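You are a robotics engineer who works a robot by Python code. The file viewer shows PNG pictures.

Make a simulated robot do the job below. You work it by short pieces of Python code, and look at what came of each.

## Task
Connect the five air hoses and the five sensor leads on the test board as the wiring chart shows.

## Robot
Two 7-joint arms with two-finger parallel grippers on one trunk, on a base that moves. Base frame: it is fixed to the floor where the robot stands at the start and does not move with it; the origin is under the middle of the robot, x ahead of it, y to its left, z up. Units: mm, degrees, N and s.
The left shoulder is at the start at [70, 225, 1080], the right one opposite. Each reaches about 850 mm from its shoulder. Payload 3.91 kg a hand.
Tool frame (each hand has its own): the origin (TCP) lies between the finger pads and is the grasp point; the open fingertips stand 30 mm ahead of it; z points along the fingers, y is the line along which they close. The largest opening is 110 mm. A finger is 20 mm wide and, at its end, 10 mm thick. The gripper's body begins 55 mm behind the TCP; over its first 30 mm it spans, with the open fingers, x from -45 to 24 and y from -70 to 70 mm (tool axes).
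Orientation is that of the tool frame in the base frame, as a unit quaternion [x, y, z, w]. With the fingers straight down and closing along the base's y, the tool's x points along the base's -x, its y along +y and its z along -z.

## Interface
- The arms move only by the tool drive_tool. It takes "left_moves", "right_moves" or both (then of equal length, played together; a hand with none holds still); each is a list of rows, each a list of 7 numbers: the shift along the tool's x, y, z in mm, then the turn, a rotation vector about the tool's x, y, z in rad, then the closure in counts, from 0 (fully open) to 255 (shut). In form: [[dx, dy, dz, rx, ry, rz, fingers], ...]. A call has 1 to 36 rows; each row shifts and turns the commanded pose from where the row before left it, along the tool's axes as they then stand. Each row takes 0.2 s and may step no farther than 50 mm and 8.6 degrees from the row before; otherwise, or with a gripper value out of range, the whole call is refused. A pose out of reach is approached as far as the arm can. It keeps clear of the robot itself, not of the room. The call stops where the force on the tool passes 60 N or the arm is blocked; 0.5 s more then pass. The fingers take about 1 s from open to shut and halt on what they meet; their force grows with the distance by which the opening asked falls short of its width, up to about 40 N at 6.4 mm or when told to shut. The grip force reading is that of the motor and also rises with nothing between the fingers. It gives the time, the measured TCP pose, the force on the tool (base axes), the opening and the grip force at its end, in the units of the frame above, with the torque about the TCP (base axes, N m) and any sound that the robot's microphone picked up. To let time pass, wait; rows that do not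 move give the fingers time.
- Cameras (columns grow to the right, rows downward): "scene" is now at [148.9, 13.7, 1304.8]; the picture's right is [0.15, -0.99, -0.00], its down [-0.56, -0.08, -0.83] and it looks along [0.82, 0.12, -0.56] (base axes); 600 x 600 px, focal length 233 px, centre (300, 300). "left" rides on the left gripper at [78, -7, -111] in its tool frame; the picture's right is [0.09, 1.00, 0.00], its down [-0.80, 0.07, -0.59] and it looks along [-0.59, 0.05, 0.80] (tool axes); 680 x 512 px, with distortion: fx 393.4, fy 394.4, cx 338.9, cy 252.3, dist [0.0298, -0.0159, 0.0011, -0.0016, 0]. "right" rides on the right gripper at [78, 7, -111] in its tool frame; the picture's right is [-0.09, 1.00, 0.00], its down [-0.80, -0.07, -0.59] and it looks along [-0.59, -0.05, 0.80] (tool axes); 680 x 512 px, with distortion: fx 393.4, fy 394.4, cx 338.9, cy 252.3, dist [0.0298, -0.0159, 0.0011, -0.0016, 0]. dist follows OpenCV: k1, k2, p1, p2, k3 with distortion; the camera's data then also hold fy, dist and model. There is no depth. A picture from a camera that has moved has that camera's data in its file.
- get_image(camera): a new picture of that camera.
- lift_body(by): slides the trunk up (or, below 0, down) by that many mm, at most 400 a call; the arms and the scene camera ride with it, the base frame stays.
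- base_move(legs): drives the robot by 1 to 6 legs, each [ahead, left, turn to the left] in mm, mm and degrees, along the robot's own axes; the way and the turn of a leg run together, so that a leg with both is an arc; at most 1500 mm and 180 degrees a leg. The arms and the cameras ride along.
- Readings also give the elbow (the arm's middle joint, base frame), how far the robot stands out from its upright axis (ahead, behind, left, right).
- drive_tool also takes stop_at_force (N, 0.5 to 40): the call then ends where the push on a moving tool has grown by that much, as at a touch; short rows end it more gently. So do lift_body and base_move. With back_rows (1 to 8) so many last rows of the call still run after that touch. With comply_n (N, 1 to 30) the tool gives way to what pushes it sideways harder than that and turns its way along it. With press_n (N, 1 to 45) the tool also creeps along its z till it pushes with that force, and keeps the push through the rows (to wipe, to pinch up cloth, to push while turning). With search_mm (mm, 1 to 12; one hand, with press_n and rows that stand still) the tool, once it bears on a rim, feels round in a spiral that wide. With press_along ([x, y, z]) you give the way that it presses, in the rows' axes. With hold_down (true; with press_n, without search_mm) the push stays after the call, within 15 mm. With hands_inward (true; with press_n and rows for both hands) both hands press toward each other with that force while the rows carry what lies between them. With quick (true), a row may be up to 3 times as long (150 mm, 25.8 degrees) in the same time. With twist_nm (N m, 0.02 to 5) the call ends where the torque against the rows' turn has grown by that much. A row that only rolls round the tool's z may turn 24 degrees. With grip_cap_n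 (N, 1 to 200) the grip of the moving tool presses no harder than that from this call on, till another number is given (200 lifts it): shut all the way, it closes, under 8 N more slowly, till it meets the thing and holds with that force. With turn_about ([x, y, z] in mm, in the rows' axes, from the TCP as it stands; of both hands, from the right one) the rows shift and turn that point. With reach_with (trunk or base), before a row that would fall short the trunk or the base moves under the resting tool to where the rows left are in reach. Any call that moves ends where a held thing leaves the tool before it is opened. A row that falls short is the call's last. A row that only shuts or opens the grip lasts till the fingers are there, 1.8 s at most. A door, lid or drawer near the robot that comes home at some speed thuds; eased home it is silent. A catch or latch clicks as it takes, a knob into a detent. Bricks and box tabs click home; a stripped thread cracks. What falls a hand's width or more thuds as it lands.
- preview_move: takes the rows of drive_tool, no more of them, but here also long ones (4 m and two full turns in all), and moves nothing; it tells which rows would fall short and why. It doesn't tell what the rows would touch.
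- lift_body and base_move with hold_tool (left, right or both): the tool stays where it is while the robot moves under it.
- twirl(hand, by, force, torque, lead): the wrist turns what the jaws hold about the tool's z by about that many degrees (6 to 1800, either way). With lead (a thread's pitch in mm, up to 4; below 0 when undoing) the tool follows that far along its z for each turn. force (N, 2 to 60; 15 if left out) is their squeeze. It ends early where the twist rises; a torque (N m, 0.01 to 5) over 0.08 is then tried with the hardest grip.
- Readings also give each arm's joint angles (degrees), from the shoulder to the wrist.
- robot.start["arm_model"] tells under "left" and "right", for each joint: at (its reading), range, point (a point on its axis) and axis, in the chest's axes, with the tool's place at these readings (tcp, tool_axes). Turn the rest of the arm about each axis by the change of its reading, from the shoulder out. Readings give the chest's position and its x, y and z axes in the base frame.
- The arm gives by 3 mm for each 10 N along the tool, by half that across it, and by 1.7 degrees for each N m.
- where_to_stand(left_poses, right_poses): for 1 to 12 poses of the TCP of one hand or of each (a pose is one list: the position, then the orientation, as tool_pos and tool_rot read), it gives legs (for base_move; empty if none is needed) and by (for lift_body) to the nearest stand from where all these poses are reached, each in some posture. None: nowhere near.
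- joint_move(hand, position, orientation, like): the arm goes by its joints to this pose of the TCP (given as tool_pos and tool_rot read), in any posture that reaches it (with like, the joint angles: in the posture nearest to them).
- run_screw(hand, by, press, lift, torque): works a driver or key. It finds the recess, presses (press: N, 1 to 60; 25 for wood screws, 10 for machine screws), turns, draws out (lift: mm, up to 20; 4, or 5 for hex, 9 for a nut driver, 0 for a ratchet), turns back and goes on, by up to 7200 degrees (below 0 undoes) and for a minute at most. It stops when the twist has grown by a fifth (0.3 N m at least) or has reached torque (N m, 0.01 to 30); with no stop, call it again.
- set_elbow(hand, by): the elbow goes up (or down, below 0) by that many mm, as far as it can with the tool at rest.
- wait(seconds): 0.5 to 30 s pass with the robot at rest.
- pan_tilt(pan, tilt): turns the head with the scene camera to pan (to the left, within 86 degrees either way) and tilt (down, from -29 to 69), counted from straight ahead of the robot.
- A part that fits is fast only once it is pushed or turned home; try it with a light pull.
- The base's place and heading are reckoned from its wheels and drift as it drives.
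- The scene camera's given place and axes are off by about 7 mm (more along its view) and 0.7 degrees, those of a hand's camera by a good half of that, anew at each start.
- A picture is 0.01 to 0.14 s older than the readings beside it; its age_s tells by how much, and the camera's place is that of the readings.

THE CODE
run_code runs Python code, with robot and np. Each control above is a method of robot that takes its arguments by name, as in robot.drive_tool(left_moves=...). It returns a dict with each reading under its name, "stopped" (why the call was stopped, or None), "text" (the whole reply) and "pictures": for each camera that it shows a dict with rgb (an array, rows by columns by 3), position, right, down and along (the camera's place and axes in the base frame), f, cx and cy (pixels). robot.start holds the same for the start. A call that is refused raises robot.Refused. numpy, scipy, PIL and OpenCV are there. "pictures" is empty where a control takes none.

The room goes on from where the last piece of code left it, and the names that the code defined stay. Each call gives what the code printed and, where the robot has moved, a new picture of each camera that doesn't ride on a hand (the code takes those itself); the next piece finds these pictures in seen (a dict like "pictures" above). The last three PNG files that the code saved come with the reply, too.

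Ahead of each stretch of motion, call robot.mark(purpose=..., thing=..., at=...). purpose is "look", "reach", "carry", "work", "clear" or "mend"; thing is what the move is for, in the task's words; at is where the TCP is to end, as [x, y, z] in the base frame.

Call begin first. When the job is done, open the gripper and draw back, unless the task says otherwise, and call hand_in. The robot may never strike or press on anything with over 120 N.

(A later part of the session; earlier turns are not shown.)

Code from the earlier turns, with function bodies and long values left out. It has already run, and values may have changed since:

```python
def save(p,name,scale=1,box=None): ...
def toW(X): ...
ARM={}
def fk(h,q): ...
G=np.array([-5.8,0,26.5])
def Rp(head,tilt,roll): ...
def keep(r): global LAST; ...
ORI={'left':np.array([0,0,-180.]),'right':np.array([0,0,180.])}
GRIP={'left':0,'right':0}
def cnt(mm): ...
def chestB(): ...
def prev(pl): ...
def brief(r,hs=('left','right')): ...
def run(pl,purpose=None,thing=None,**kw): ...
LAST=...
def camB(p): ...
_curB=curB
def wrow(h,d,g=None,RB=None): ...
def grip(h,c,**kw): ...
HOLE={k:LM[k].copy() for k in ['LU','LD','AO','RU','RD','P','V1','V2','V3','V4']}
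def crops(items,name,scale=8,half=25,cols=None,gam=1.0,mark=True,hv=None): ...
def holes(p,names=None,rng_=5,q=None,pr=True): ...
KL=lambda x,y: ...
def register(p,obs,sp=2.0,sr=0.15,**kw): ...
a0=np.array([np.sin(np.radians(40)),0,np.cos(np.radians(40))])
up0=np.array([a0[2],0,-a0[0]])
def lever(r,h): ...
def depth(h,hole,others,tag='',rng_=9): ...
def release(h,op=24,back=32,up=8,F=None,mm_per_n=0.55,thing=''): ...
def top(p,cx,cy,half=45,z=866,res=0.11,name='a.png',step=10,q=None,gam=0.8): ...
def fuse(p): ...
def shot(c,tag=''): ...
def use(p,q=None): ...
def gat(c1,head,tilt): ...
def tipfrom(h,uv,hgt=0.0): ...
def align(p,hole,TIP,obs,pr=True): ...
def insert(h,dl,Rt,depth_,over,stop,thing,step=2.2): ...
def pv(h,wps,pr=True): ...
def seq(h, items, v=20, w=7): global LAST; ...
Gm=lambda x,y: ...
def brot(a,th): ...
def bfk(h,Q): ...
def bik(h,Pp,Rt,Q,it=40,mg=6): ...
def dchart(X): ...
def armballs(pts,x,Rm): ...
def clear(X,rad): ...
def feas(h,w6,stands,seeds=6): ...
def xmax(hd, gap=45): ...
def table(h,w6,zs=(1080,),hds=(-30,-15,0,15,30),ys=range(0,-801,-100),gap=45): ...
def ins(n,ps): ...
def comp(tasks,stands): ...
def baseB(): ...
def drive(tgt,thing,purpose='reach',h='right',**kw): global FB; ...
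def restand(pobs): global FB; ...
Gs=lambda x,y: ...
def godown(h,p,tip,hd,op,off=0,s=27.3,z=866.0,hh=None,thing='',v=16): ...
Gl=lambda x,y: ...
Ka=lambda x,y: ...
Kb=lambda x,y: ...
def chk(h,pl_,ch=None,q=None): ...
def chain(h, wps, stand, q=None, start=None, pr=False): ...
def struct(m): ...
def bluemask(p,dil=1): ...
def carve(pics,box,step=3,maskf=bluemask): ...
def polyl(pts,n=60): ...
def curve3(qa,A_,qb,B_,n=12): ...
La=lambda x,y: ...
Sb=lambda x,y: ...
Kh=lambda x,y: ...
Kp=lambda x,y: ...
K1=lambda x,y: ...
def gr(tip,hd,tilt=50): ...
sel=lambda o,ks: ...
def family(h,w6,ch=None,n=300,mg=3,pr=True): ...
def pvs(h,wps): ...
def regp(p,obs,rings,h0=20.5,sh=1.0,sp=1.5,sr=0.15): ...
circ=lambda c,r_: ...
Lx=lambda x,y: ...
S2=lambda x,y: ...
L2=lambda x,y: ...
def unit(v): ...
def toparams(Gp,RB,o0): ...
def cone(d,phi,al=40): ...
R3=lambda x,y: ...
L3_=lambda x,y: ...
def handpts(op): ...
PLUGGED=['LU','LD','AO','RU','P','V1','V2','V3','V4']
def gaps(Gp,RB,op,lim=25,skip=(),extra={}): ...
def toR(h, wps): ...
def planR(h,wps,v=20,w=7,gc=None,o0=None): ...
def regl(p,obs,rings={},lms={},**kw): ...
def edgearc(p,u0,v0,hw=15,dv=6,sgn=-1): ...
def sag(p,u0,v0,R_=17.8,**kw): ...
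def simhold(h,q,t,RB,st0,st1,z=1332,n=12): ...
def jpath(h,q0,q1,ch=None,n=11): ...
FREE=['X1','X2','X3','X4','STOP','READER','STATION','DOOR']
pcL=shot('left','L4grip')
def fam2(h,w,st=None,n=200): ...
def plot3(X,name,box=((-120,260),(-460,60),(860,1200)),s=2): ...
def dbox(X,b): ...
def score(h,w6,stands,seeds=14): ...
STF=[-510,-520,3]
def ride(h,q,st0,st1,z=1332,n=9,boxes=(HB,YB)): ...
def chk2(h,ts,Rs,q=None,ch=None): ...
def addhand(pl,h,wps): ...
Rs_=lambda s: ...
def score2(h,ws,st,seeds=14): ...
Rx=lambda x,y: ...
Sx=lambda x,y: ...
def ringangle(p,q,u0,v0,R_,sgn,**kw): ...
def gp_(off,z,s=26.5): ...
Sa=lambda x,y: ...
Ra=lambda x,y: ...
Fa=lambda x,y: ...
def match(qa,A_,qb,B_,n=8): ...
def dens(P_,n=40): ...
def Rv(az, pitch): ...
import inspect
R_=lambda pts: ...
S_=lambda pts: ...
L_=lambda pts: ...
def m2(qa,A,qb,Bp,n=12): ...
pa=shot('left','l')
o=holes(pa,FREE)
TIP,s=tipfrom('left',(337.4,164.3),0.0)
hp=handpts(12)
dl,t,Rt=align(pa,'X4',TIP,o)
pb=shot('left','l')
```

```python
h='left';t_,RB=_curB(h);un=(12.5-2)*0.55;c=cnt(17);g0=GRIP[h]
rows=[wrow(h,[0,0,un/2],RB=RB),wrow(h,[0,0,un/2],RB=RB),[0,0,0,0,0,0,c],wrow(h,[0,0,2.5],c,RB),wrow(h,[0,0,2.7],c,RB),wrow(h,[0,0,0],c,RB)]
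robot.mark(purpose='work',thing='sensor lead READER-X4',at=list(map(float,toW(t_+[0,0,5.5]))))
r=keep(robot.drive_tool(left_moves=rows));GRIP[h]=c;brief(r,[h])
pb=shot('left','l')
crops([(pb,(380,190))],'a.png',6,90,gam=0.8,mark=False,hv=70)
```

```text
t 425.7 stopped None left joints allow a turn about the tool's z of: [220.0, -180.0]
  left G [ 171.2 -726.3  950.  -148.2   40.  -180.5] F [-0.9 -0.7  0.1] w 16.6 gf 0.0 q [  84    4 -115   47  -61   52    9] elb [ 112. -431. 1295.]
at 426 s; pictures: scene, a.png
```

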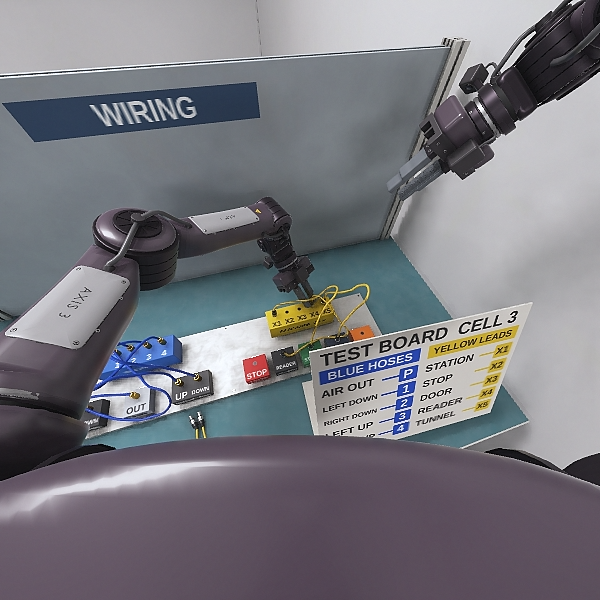

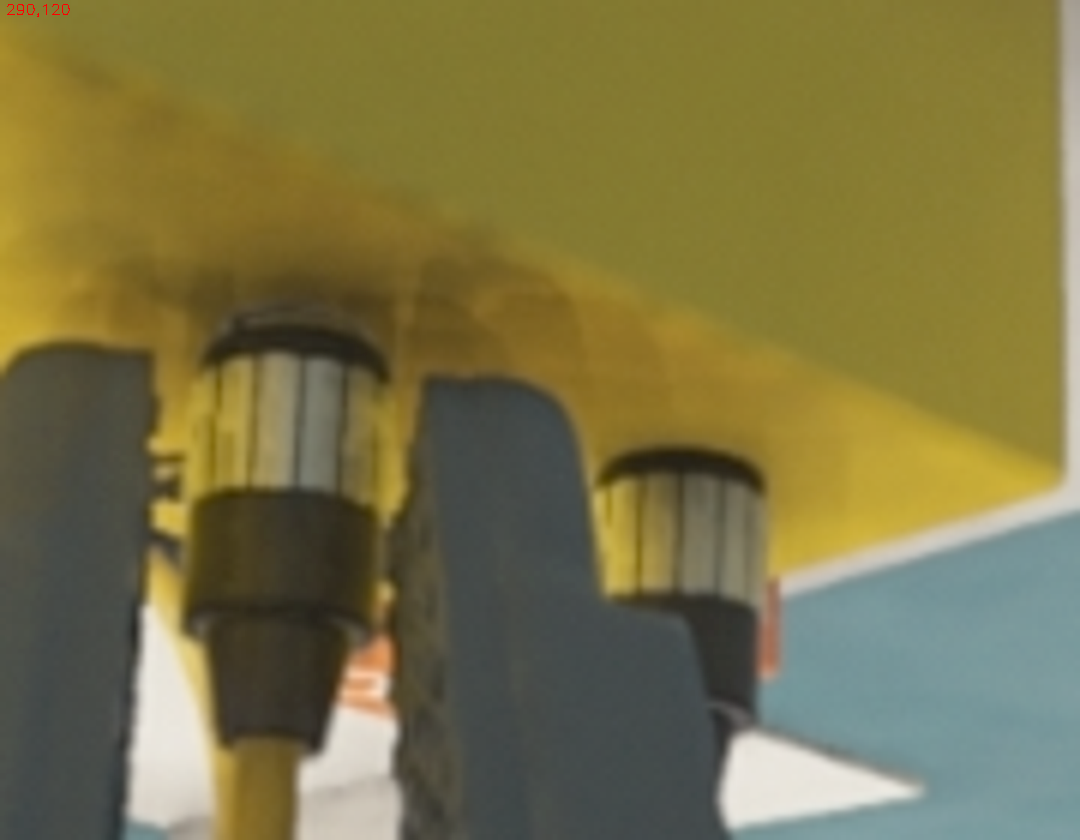

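```python
t_,RB=_curB(h)
grip('left',g0)
rows=[wrow(h,[0,0,-2.2],RB=RB) for i in range(6)]
robot.mark(purpose='work',thing='sensor lead READER-X4',at=list(map(float,toW(t_+[0,0,-3]))))
r=keep(robot.drive_tool(left_moves=rows,stop_at_force=22));brief(r,[h])
pb=shot('left','l')
crops([(pb,(380,190))],'a.png',6,90,gam=0.8,mark=False,hv=70)
```

```text
t 427.0 stopped None left joints allow a turn about the tool's z of: [220.0, -180.0]
  left G [ 171.5 -726.5  950.2 -147.9   40.4 -180.1] F [-0.8 -2.6  0. ] w 12.5 gf 40.1 q [  84    4 -115   47  -61   52    9] elb [ 116. -432. 1289.]
t 428.4 stopped None left joints allow a turn about the tool's z of: [220.0, -190.0] heard: snap
  left G [ 170.4 -727.5  947.6 -147.9   41.3 -180. ] F [-2.   0.3 22. ] w 12.5 gf 39.7 q [  83    3 -117   44  -60   55    8] elb [ 114. -436. 1289.]
at 428 s; pictures: scene, a.png
```

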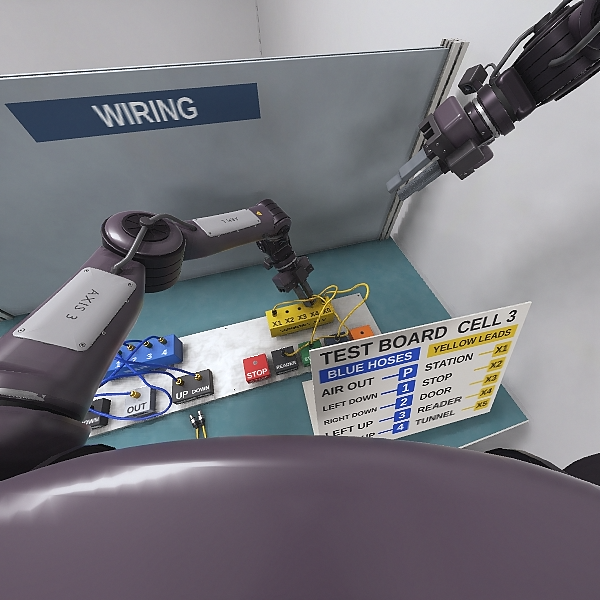

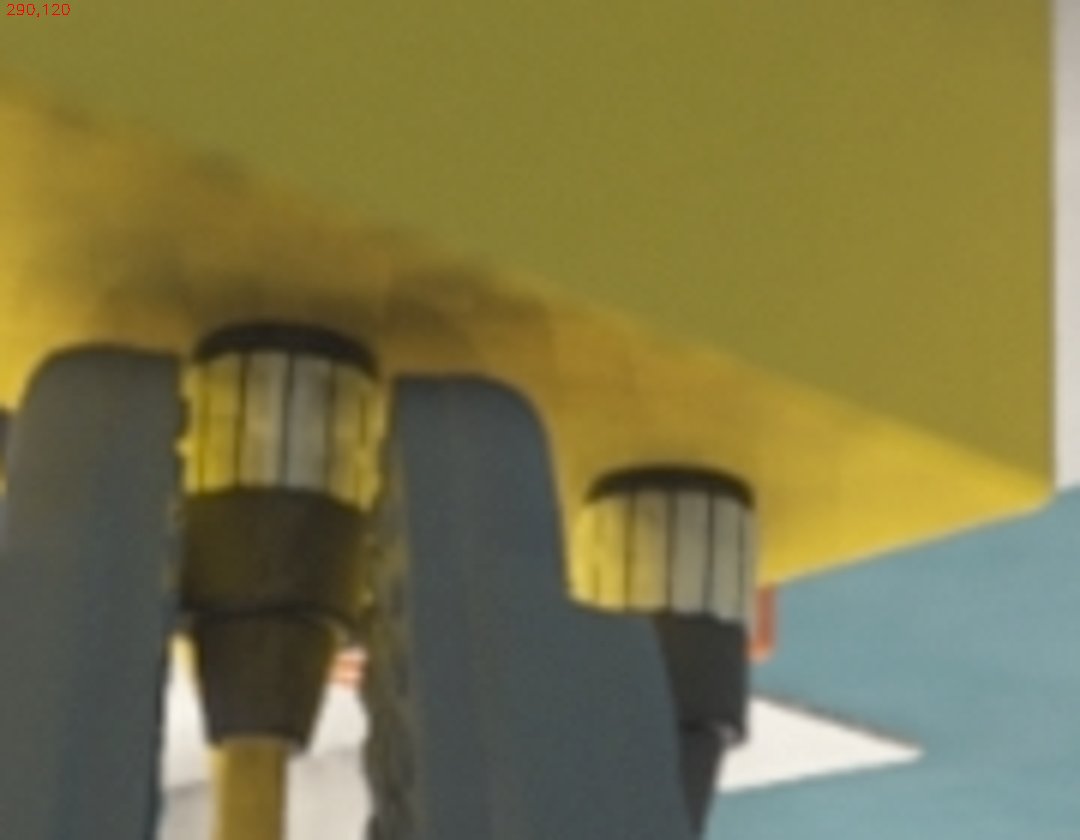

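```python
r=release('left',22,38,14,thing='sensor lead READER-X4')
PLUGGED.append('X4');FREE.remove('X4');print(FREE,PLUGGED)
ps=shot('scene','s');pa=shot('left','l');pr_=shot('right','r')
crops([(ps,(320,310))],'a.png',8,75,gam=0.9,mark=False,hv=65)
save(pa,'b.png',2)
crops([(pr_,(410,160))],'c.png',4,160,gam=0.9,mark=False,hv=140)
```

```text
t 431.0 stopped None left joints allow a turn about the tool's z of: [220.0, -190.0]
  left G [ 202.8 -706.9  964.7 -148.3   40.2 -180.5] F [ 0.3 -0.2 -0.3] w 22.6 gf 0.0 q [  86    2 -122   40  -61   62    6] elb [ 113. -443. 1307.]
['X2', 'X3', 'STOP', 'DOOR'] ['LU', 'LD', 'AO', 'RU', 'P', 'V1', 'V2', 'V3', 'V4', 'RD', 'X5', 'TUNNEL', 'X1', 'STATION', 'READER', 'X4']
at 431 s; pictures: scene, a.png, b.png, c.png
```

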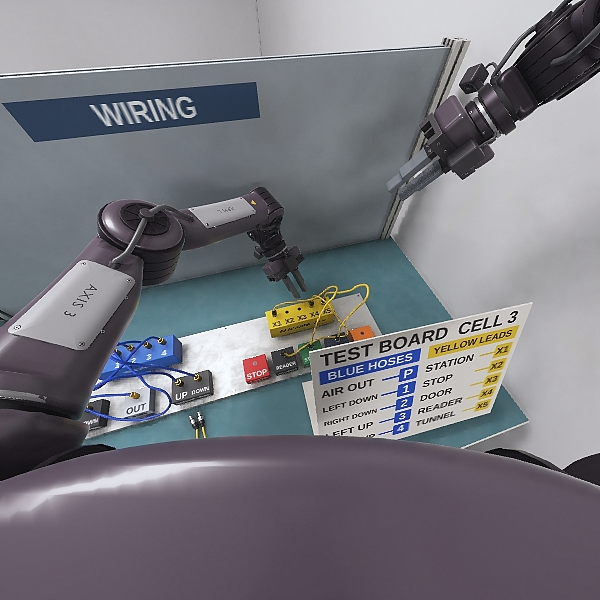

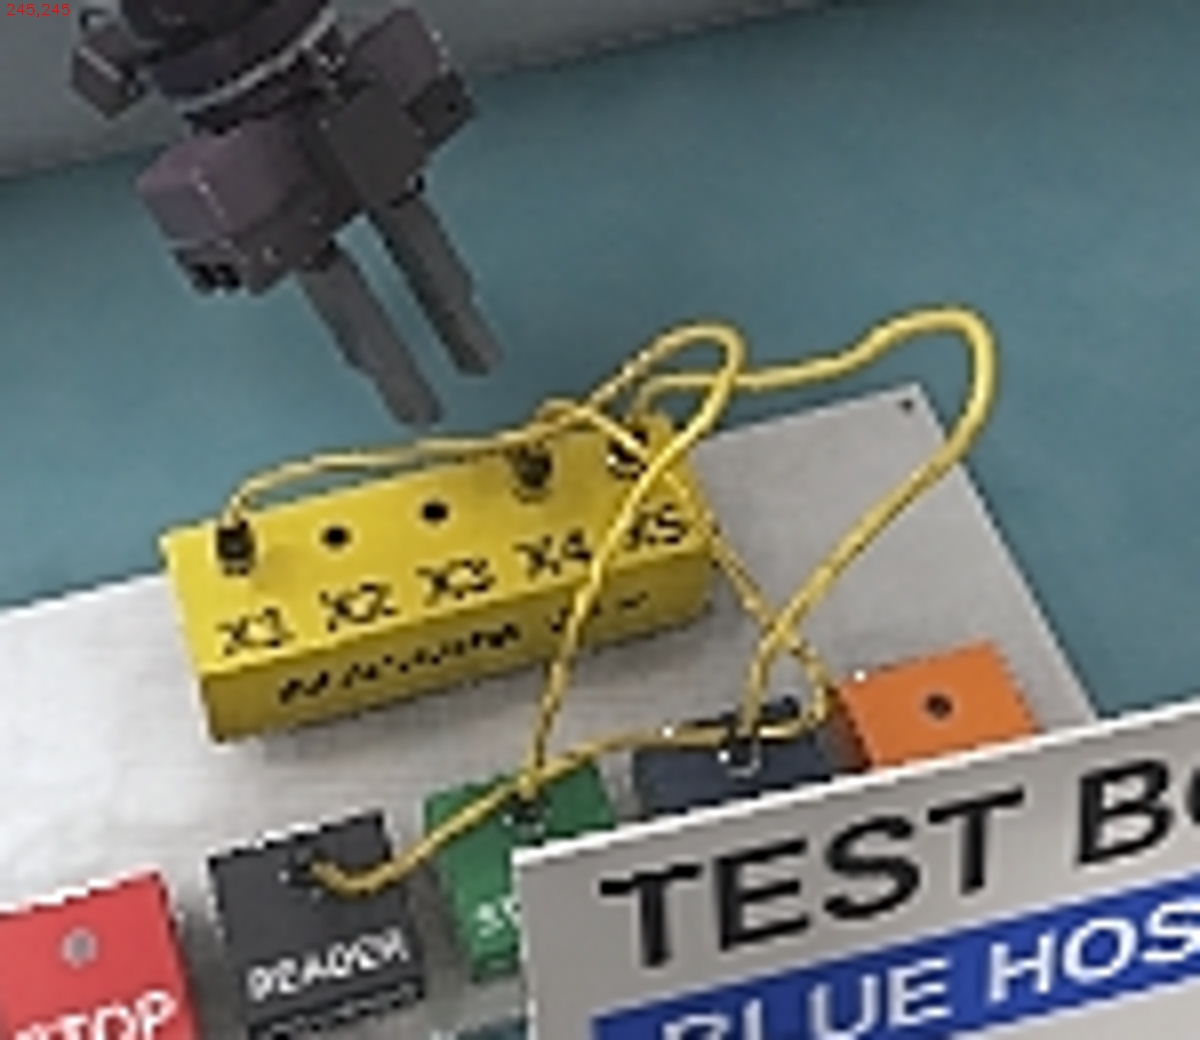

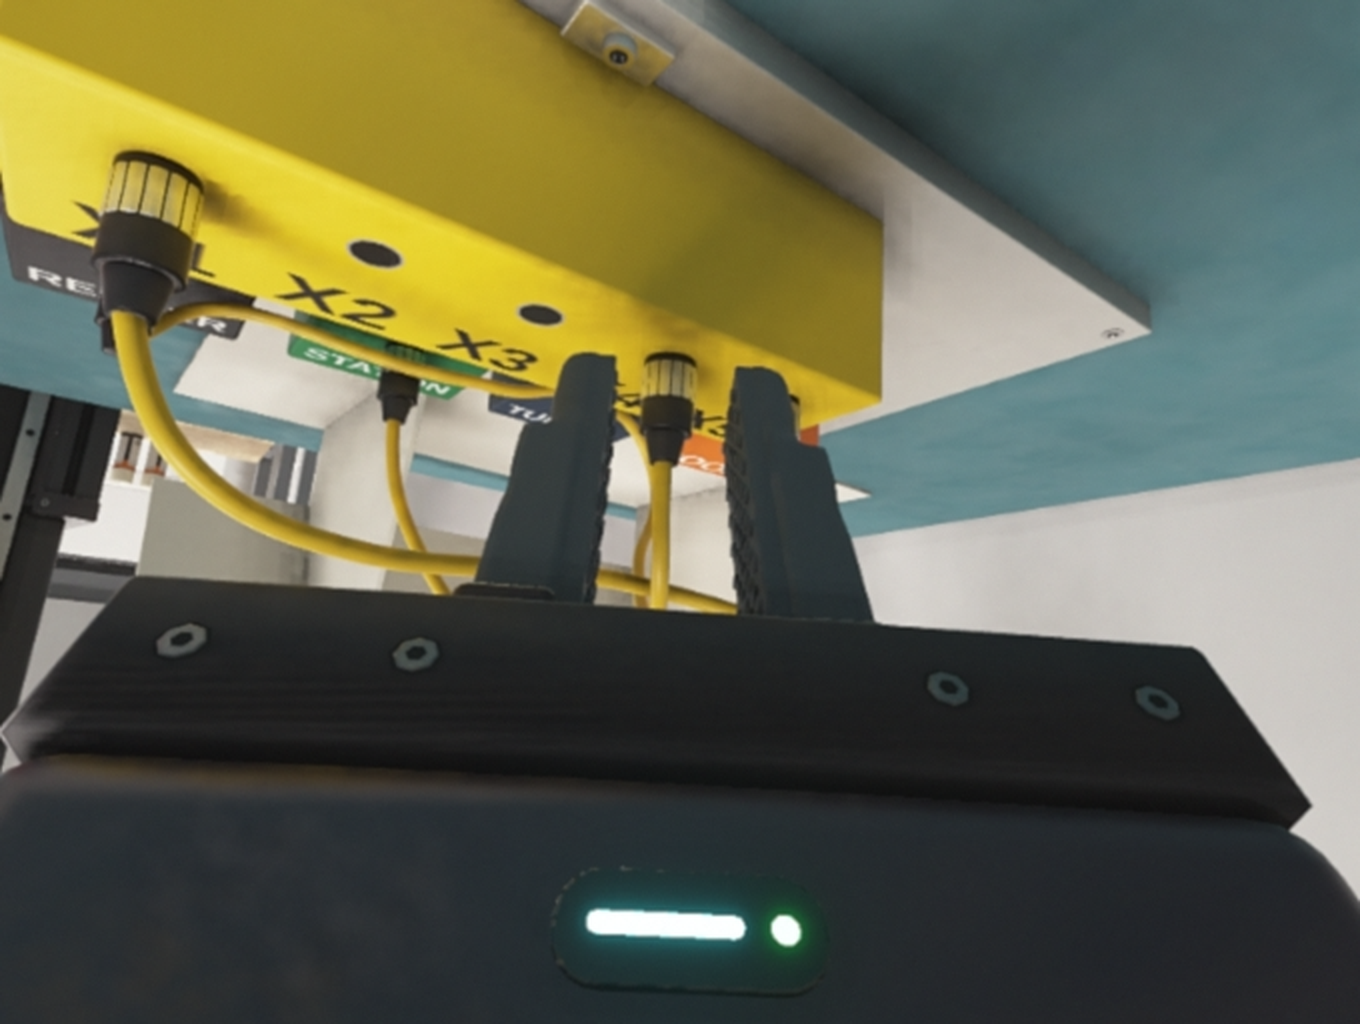

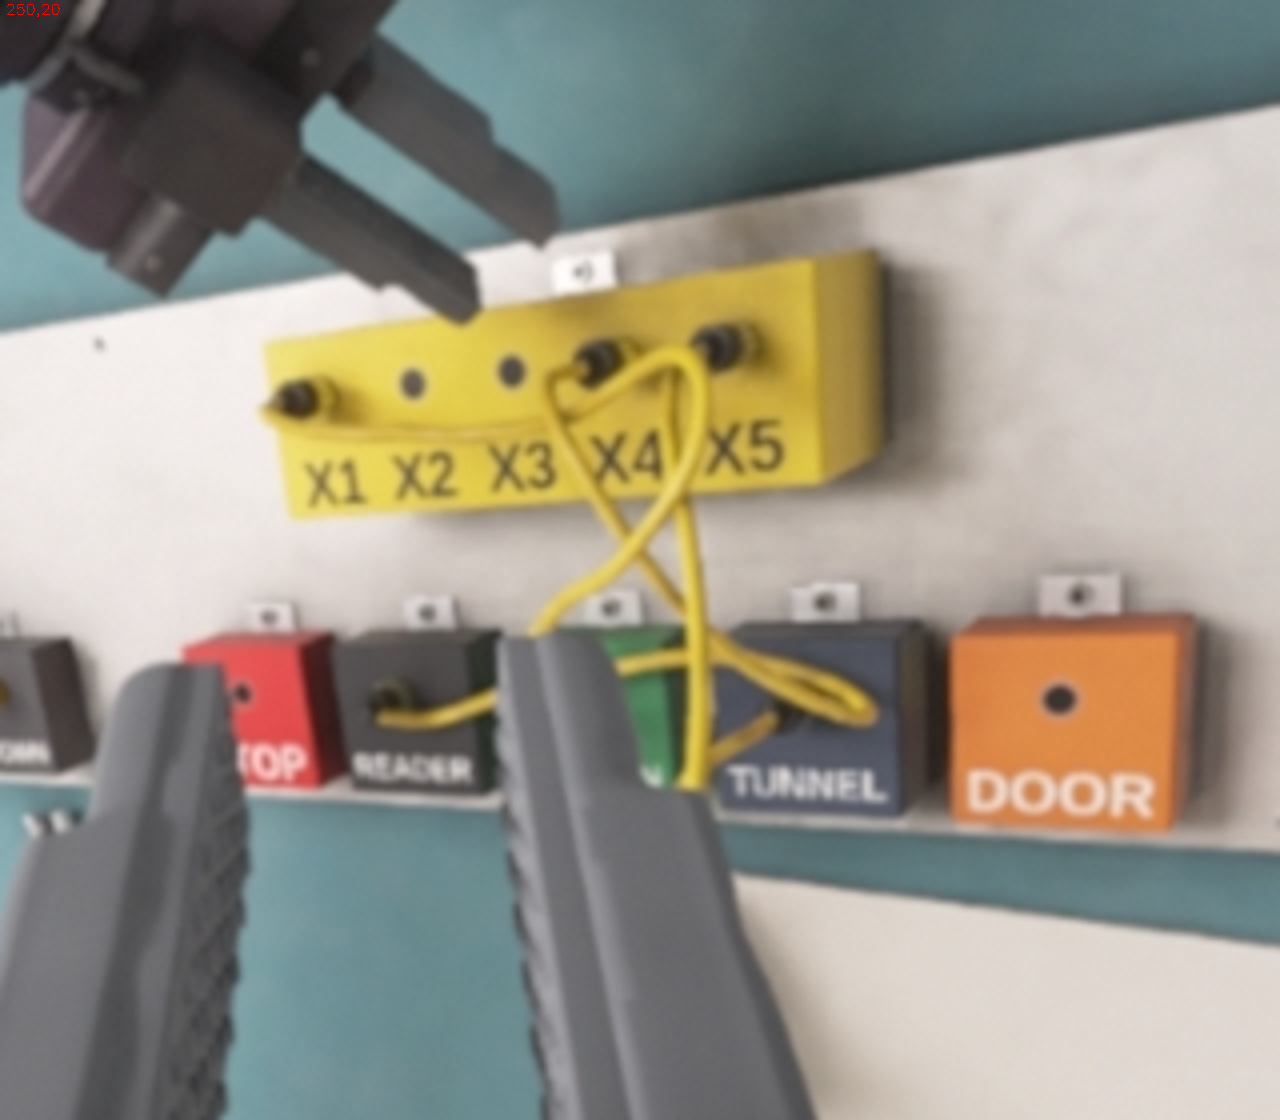

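```python
qs,ql,qr=camB(ps),camB(pa),camB(pr_)
S_=lambda pts:np.array(pts)/8+[245,245]
R_=lambda pts:np.array(pts)/4+[250,20]
print('tunnel rear leg');A5=match(qs,S_([(640,400),(670,380),(830,365),(900,325),(945,315),(985,350)]),qr,R_([(700,345),(672,370),(680,500),(697,650),(697,790),(690,900),(680,1000)]),7)
print('station');A1=match(qs,S_([(235,510),(300,470),(450,445),(560,420),(650,355),(710,328),(738,360),(700,430),(640,490),(580,610),(535,770)]),qr,R_([(265,410),(330,432),(450,432),(560,420),(630,370),(680,355),(700,400),(690,480),(620,570),(545,620),(520,660),(560,720)]),14)
print('reader');A4=match(qs,S_([(540,430),(555,405),(620,430),(720,550),(820,680)]),qr,R_([(590,365),(550,380),(570,450),(640,560),(710,640),(870,710)]),8)
AR1=np.array(A1);AR4=np.array(A4)
stW=[list(baseB())+[1332]]
for T in [(300,-880),(330,-850),(280,-930),(340,-780),(250,-960)]:
    print(T,[(hd,int(score('right',gr(T,hd),stW)[0][0])) for hd in (-150,-120,-90,-60,-30,0,30,60,90)])
print('DOOR',[(ps_,int(score('right',ins('DOOR',ps_),stW)[0][0])) for ps_ in (60,75,90,105,120,135,150,165,180)])
print('DOOR by left',[(ps_,int(score('left',ins('DOOR',ps_),stW)[0][0])) for ps_ in (60,90,120,150,180,-150,-120)])
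```

```text
tunnel rear leg
[ 173. -767.  970.] 0.0 [ 153. -776. 1008.] 0.0 [ 134. -788. 1033.] 0.0 [ 116. -798. 1055.] 0.1 [ 108. -808. 1077.] 0.1 [  96. -816. 1099.] 0.1 [  74. -818. 1111.] 0.0 
station
[ 171. -615.  968.] 0.3 [ 168. -641.  987.] 0.1 [ 163. -667.  992.] 0.2 [ 161. -694.  991.] 0.2 [ 160. -721.  992.] 0.1 [ 166. -748.  994.] 0.0 [ 173. -775.  999.] 0.1 [ 150. -786. 1021.] 0.0 [ 128. -768. 1020.] 0.0 [ 113. -744. 1018.] 0.0 [ 109. -732.  988.] 0.0 [ 126. -731.  907.] 0.0 [  75. -702.  960.] 0.1 [  61. -692.  934.] 0.2 
reader
[ 167. -726.  977.] 0.0 [ 157. -738.  995.] 0.1 [ 139. -749.  998.] 0.1 [ 121. -757.  993.] 0.2 [ 104. -765.  985.] 0.0 [  90. -775.  972.] 0.0 [  77. -786.  955.] 0.0 [  64. -798.  936.] 0.1 
(300, -880) [(-150, -99), (-120, -99), (-90, -99), (-60, -6), (-30, 7), (0, -12), (30, -21), (60, -25), (90, -99)]
(330, -850) [(-150, -99), (-120, -99), (-90, -99), (-60, -22), (-30, 10), (0, -6), (30, -9), (60, -99), (90, -99)]
(280, -930) [(-150, -99), (-120, -99), (-90, -99), (-60, 5), (-30, 2), (0, -16), (30, -16), (60, -99), (90, -99)]
(340, -780) [(-150, -99), (-120, -99), (-90, -99), (-60, -99), (-30, 6), (0, 6), (30, -2), (60, -99), (90, -99)]
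(250, -960) [(-150, -99), (-120, -99), (-90, -24), (-60, -2), (-30, -5), (0, -22), (30, -22), (60, -23), (90, -99)]
DOOR [(60, -24), (75, -18), (90, -8), (105, 4), (120, 14), (135, 10), (150, 6), (165, -99), (180, -99)]
DOOR by left [(60, -99), (90, -99), (120, -99), (150, -99), (180, -99), (-150, 11), (-120, 19)]
at 431 s; pictures: none, as the robot has not moved
```

```python
stF=[STF+[1332]]
print('STOP@STF',[(ps_,int(score('left',ins('STOP',ps_),stF)[0][0])) for ps_ in (-120,-105,-90,-75,-60,-45,-30,-15,0,15)])
for ps_ in (-75,-60,-45,-30): print(ps_,gaps(HOLE['STOP']+[0,0,16],Rp(ps_,40,180),22,40),score('left',ins('STOP',ps_),stF)[1][0].round(0))
print('L1',score('left',gr((-73,-9),-58),stF),score('left',gr((-108,-29),-58),stF))
print('L3',score('left',gr((-20,-343),10),stF),score('left',gr((-15,-361),10),stF))
for ps_ in (105,120,135,150): print('DOOR',ps_,gaps(HOLE['DOOR']+[0,0,16],Rp(ps_,40,180),22,60,extra={'tun':A5,'sta':A1,'rea':A4}),score('right',ins('DOOR',ps_),stW)[1][0].round(0))
print(ARM['left']['rng'],ARM['right']['rng'],chestB(),fk('left',np.array(LAST['left_joint angles']))[2].round(0))
for Gp in [(110,-900,1320),(150,-900,1320),(250,-700,1350),(150,-525,1440)]:
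    print(Gp,[((az,pt),int(score('left',[*Gp,az,pt,0],stW)[0][0])) for az in (-40,-10,20) for pt in (50,20,0,-20,-40)])
```

```text
STOP@STF [(-120, -3), (-105, -10), (-90, -12), (-75, -10), (-60, 4), (-45, 21), (-30, 28), (-15, 18), (0, 10), (15, 3)]
-75 f+1/STOP 3 f-1/STOP 3 cam/plugRD 19 cam/plugRU 28 f+1/board 32 f-1/board 32 cam/rcyl 39 [  80.   24. -113.   74.  -25.   15.   68.]
-60 f+1/STOP 3 f-1/STOP 3 f+1/board 32 f-1/board 32 f-1/READER 39 [  75.   27. -106.   82.  -26.   -2.   77.]
-45 f+1/STOP 3 f-1/STOP 3 f+1/board 32 f-1/board 32 f-1/READER 36 [  74.   28. -105.   88.  -25.  -18.   90.]
-30 f+1/STOP 3 f-1/STOP 3 f+1/board 32 f-1/board 32 f-1/READER 34 [ 22.  15. -42.  90. -29. -53.  43.]
L1 (array([24.63]), array([[  57.35,   70.01, -113.81,   49.39,    3.74,   64.43, -126.62]])) (array([24.63]), array([[  44.79,   77.72,  -92.98,   61.2 ,  -16.31,   58.26, -144.59]]))
L3 (array([24.63]), array([[  54.63,   44.1 , -116.24,  108.29,   31.34,  -67.75,  -94.77]])) (array([24.63]), array([[  51.86,   41.4 , -112.66,  106.61,   32.05,  -69.01,  -97.51]]))
DOOR 105 f+1/DOOR 3 f-1/DOOR 3 body/chart 16 f+1/board 32 f-1/board 32 f-1/rea 41 f-1/TUNNEL 43 f+1/table 45 f-1/table 45 f+1/chart 50 f+1/TUNNEL 50 f+1/rea 51 wrist/chart 59 [  96.   39. -140.   82.  -33.   50.   19.]
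DOOR 120 f+1/DOOR 3 f-1/DOOR 3 body/chart 28 f+1/board 32 f-1/board 32 f-1/rea 37 f-1/TUNNEL 39 f+1/table 45 f-1/table 45 body/tun 48 body/sta 49 f+1/chart 51 f+1/TUNNEL 53 f+1/rea 54 f-1/plugTUNNEL 59 [  90.   31. -131.   70.  -56.   53.   -7.]
DOOR 135 f+1/DOOR 3 f-1/DOOR 3 f+1/board 32 f-1/board 32 f-1/rea 33 body/tun 33 f-1/TUNNEL 36 body/sta 37 body/chart 44 f+1/table 45 f-1/table 45 body/rea 52 f+1/chart 54 f-1/plugTUNNEL 56 f+1/TUNNEL 56 f+1/rea 56 [  87.   20. -130.   56.  -73.   56.  -32.]
DOOR 150 f+1/DOOR 3 f-1/DOOR 3 body/tun 18 body/sta 28 f-1/rea 30 f+1/board 32 f-1/board 32 f-1/TUNNEL 34 body/rea 36 f+1/table 45 f-1/table 45 body/yel 46 f-1/plugTUNNEL 53 body/plugX5 54 f+1/chart 57 f+1/rea 58 wrist/tun 58 f+1/TUNNEL 59 [  87.    8. -141.   49.  -78.   62.  -48.]
[[ -66.  170.]
 [ -23.  147.]
 [-147.  147.]
 [   2.  144.]
 [ -84.   84.]
 [-115.  115.]
 [-172.  172.]] [[ -66.  170.]
 [ -23.  147.]
 [-147.  147.]
 [   2.  144.]
 [ -84.   84.]
 [-115.  115.]
 [-172.  172.]] (array([[ 0.96,  0.29,  0.  ],
       [-0.29,  0.96, -0.  ],
       [-0.  ,  0.  ,  1.  ]]), array([-297.44, -545.69, 1333.9 ])) [[  66.  155.    0.]
 [  66.  225.    0.]
 [ 156.  229.   -5.]
 [ 365.  219.  -29.]
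 [ 596.   86. -132.]
 [ 619.  103. -202.]
 [ 596.   76. -244.]]
(110, -900, 1320) [((-40, 50), 13), ((-40, 20), -99), ((-40, 0), -99), ((-40, -20), -99), ((-40, -40), -99), ((-10, 50), -99), ((-10, 20), -99), ((-10, 0), -99), ((-10, -20), -99), ((-10, -40), -99), ((20, 50), -99), ((20, 20), -99), ((20, 0), -99), ((20, -20), -99), ((20, -40), -99)]
(150, -900, 1320) [((-40, 50), 14), ((-40, 20), -99), ((-40, 0), -99), ((-40, -20), -99), ((-40, -40), -99), ((-10, 50), -99), ((-10, 20), -99), ((-10, 0), -99), ((-10, -20), -99), ((-10, -40), -99), ((20, 50), -99), ((20, 20), -99), ((20, 0), -99), ((20, -20), -99), ((20, -40), -99)]
(250, -700, 1350) [((-40, 50), 28), ((-40, 20), 18), ((-40, 0), -99), ((-40, -20), -99), ((-40, -40), -99), ((-10, 50), 18), ((-10, 20), 6), ((-10, 0), -99), ((-10, -20), -99), ((-10, -40), -99), ((20, 50), -99), ((20, 20), -99), ((20, 0), -99), ((20, -20), -99), ((20, -40), -99)]
(150, -525, 1440) [((-40, 50), 6), ((-40, 20), -99), ((-40, 0), -99), ((-40, -20), -99), ((-40, -40), -99), ((-10, 50), -99), ((-10, 20), -99), ((-10, 0), -99), ((-10, -20), -99), ((-10, -40), -99), ((20, 50), -99), ((20, 20), -99), ((20, 0), -99), ((20, -20), -99), ((20, -40), -99)]
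at 431 s; pictures: none, as the robot has not moved
```

```python
print({k:v.round(0).tolist() for k,v in HOLE.items() if k in('LU','LD','AO','RU','RD','V4')})
WA=[([228,-660,1005],Rv(28,-28)),([205,-570,1035],Rv(22,-6)),([110,-510,1030],Rv(15,22))]
pl2=planR('left',WA,v=32,w=8,o0=[15,22,0]);prev(pl2)
p_=pl2['left'];lg=chk2('left',p_['ts'],p_['Rs'])
for t_,R__ in zip(p_['ts'],p_['Rs'].as_matrix()): print((t_+R__@G).round(0),gaps(t_+R__@G,R__,22,30,extra={'sta':A1}))
ride('left',lg[-1][0],baseB(),STF);ride('right',np.array(LAST['right_joint angles']),baseB(),STF)
```

```text
{'LU': [57.0, -77.0, 902.0], 'LD': [57.0, -122.0, 902.0], 'AO': [57.0, -229.0, 902.0], 'RU': [56.0, -336.0, 902.0], 'RD': [57.0, -381.0, 902.0], 'V4': [171.0, -305.0, 932.0]}
11 rows; every row is in reach
left chart 77 hoses 84 err 0 qmin [  86.    1. -124.   38.  -77.  -12.    3.] qmax [ 115.   34. -117.  132.  -60.   63.   43.] end [ 115.   27. -121.  132.  -77.  -12.   43.]
[ 203. -707.  965.] f-1/yel 23 f-1/plugX4 25 f+1/plugX4 26
[ 210. -698.  974.] 
[ 223. -679.  992.] 
[ 228. -654. 1008.] 
[ 224. -627. 1020.] 
[ 217. -600. 1029.] 
[ 207. -574. 1035.] 
[ 193. -554. 1035.] 
[ 172. -537. 1035.] 
[ 148. -523. 1033.] 
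[ 123. -514. 1031.] 
[ 110. -510. 1030.] 
left ride [102, -512, 1030] c71 h86 y12 | [75, -491, 1030] c75 h66 y33 | [47, -470, 1030] c87 h51 y55 | [18, -449, 1030] c98 h50 y82 | [-12, -428, 1030] c113 h58 y113 | [-42, -407, 1030] c133 h63 y145 | [-74, -386, 1030] c153 h83 y178 | [-106, -366, 1030] c174 h107 y212 | [-138, -346, 1030] c198 h136 y247
right ride [138, -863, 1288] c191 h513 y167 | [126, -840, 1288] c182 h503 y158 | [113, -816, 1288] c172 h480 y152 | [100, -792, 1288] c162 h458 y148 | [85, -767, 1288] c152 h435 y148 | [70, -742, 1288] c141 h412 y148 | [53, -716, 1288] c131 h388 y148 | [35, -690, 1288] c122 h365 y148 | [17, -664, 1288] c113 h342 y151
at 431 s; pictures: scene
```

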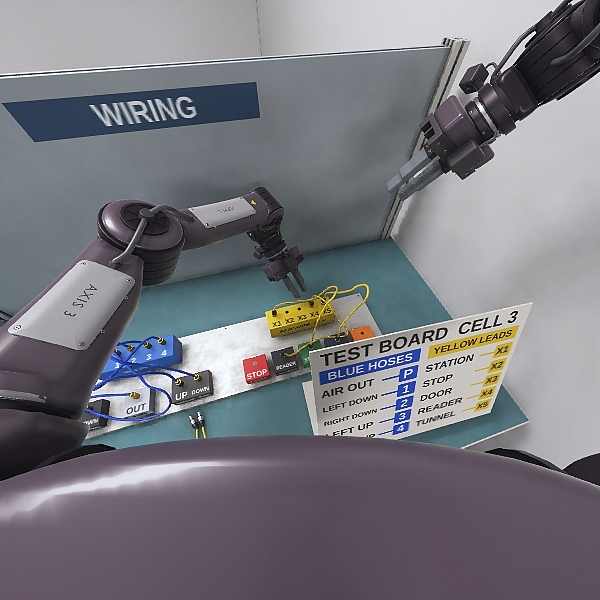

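```python
r=run(pl2,'reach','sensor lead STOP-X2')
if not r['stopped']:
    b0=baseB()
    r=drive(STF,'sensor lead STOP-X2','reach','left')
    for hh in ORI: ORI[hh]=ORI[hh]+[20,0,0]
ps=shot('scene','s');pa=shot('left','l');pr_=shot('right','r')
os_=holes(ps,FREE,12);or_=holes(pr_,FREE,12)
save(ps,'a.png',2);save(pa,'b.png',2);save(pr_,'c.png',2)
```

```text
t 434.3 stopped None left joints allow a turn about the tool's z of: [220.0, -130.0]
  left G [ 109.4 -509.  1031.4   15.    22.2   -0.3] F [ 0.6 -0.4 -0.6] w 22.6 gf 0.0 q [ 117   26 -123  133  -75  -12   44] elb [ 103. -308. 1449.]
from [-306.78 -546.11  -17.26] leg [-206.     0.7   20.3]
t 436.5 stopped None
  left G [-129.9 -342.  1030.9   34.9   22.3   -0.7] F [-0.7  0.9 -1.5] w 22.6 gf 0.1 q [ 117   26 -123  133  -75  -12   44] elb [-205. -156. 1447.]
  right G [  29.2 -659.9 1285.5   82.8   34.9   70.6] F [-0.2 -0.7  0.4] w 24.4 gf 0.0 q [ 128   52 -107   91  -71   44  -48] elb [-254. -953. 1452.]
base [-508.24 -520.43    3.14]
X2 [2.7 0.3] 0.96 0.58 | X3 [2.7 0.4] 1.23 0.61 | STOP [3.5 0.4] 0.77 0.61 | DOOR [11.6 11.8] 0.70 0.42 | 
STOP [2.3 1. ] 0.42 0.72 |
at 437 s; pictures: scene, a.png, b.png, c.png
```

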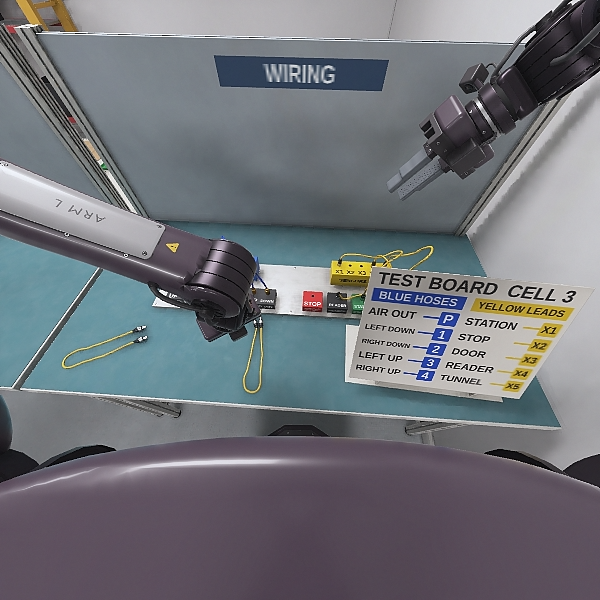

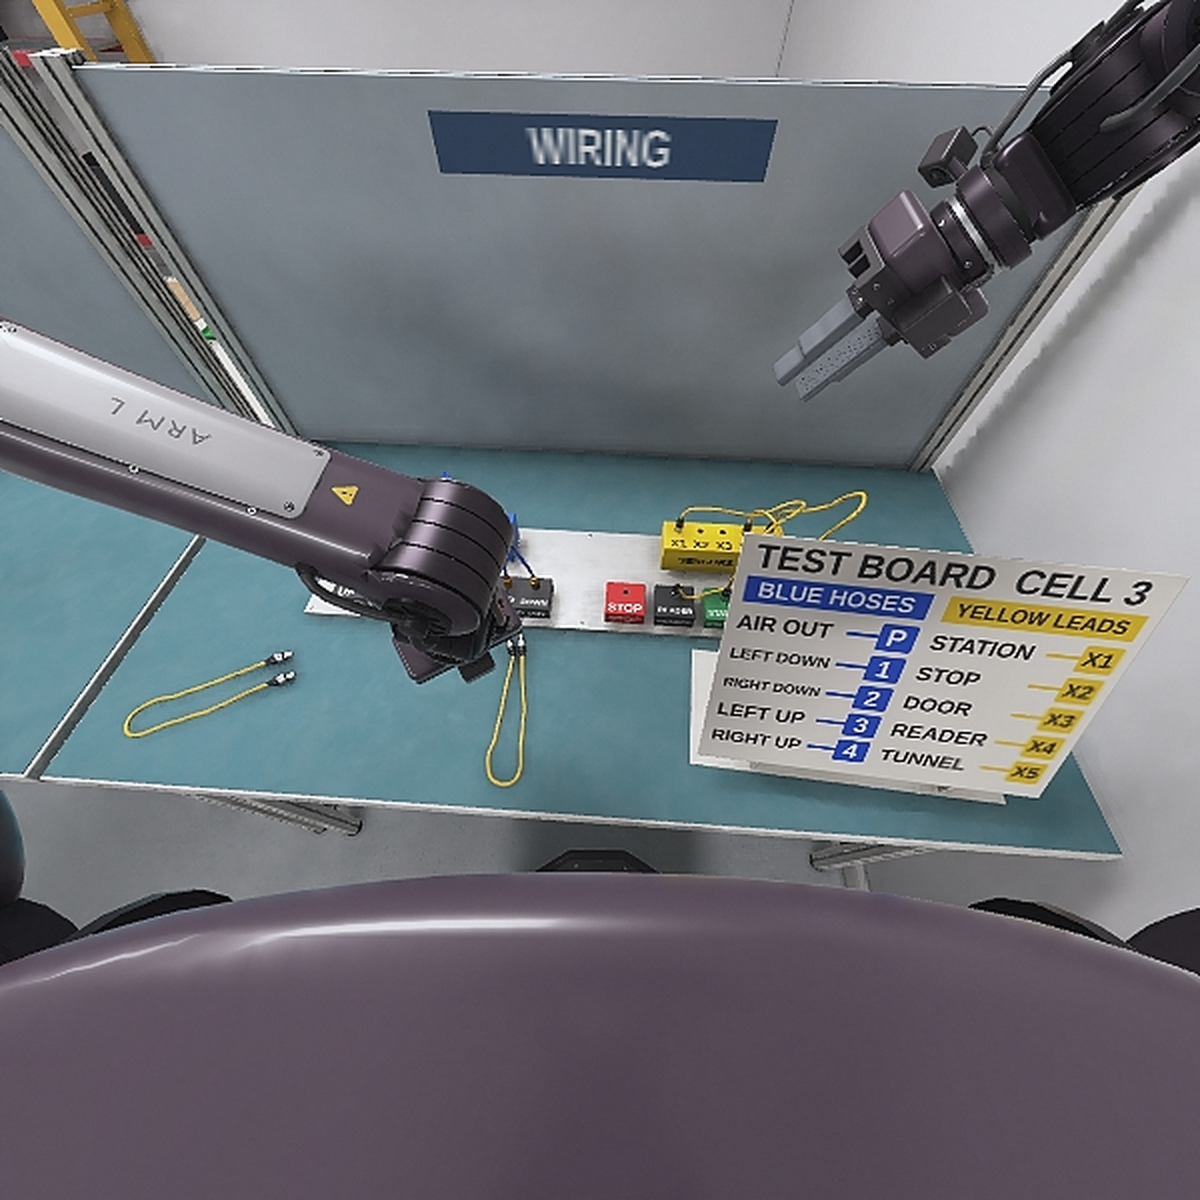

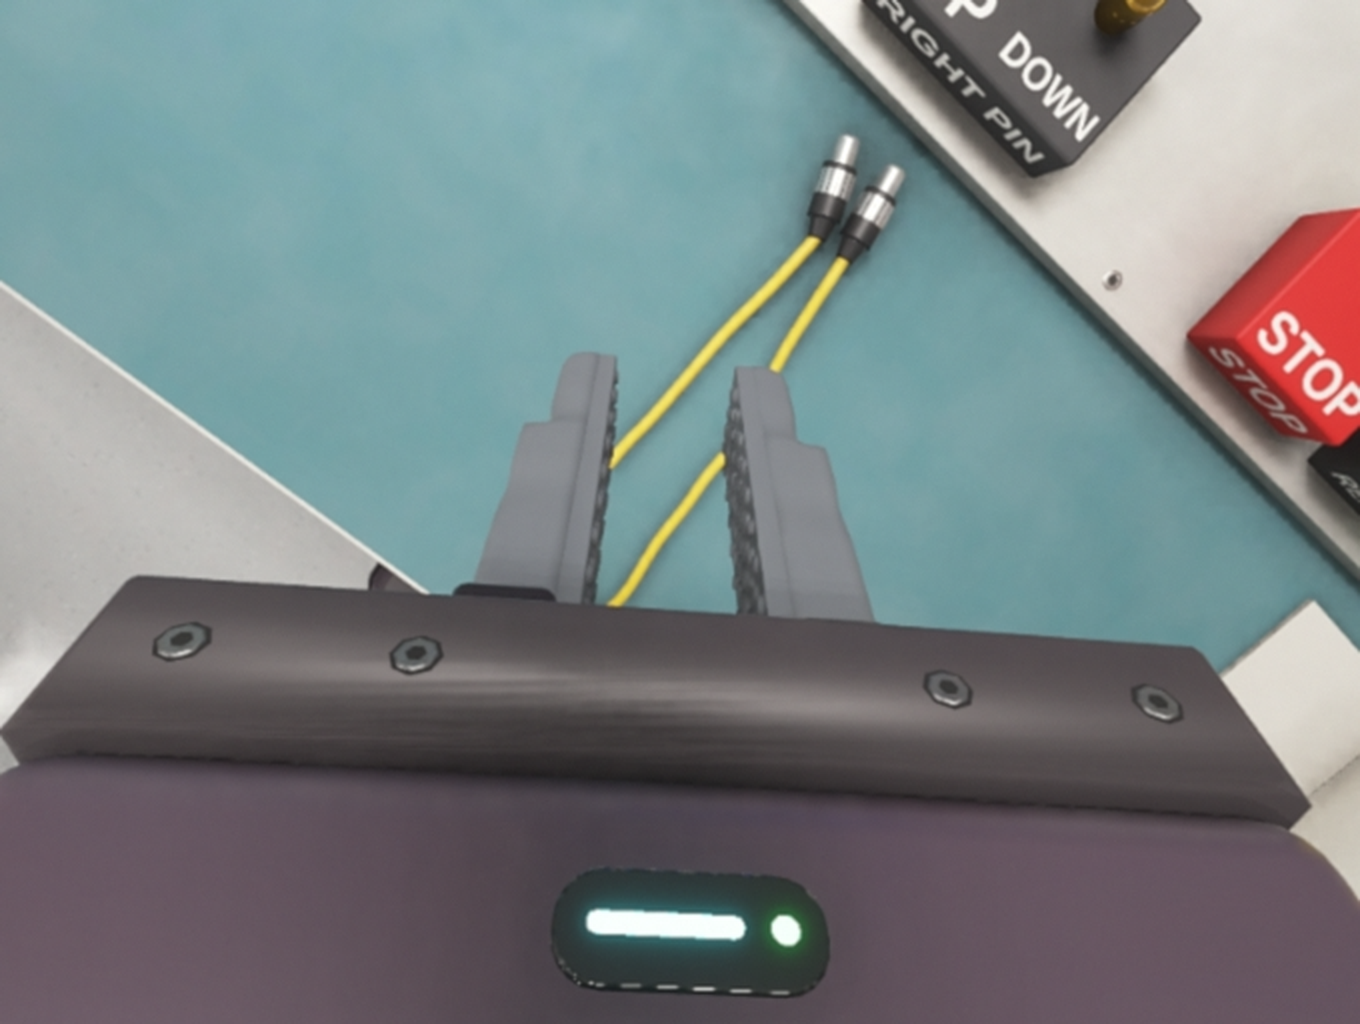

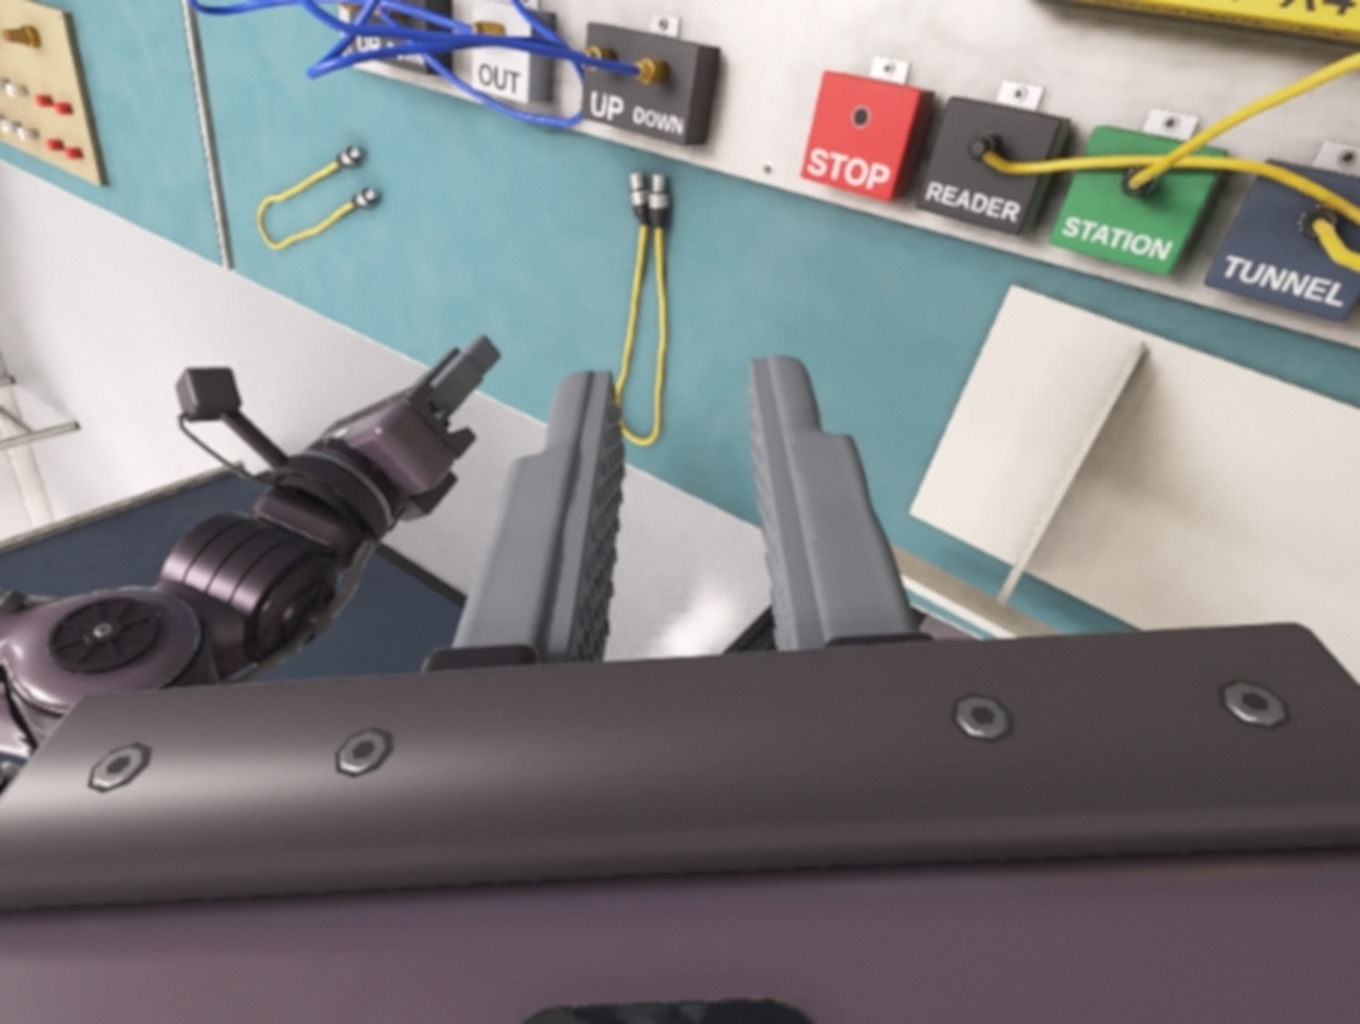

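```python
restand([(ps,sel(os_,['X2','X3','STOP'])),(pr_,or_)])
top(pa,-50,-360,55,res=0.11,name='a.png')
top(ps,-110,-10,90,res=0.2,name='b.png',step=20)
top(pr_,-110,-10,90,res=0.2,name='c.png',step=20)
```

```text
stand shift [ 3.22  1.01 -0.09] cost 0.1 [-0.1  0.2 -0.1  0.   0.   0.   0.  -0.  -0.  -0.  -0.  -0. ]
base [-510.65 -522.24    3.23]
at 437 s; pictures: a.png, b.png, c.png
```

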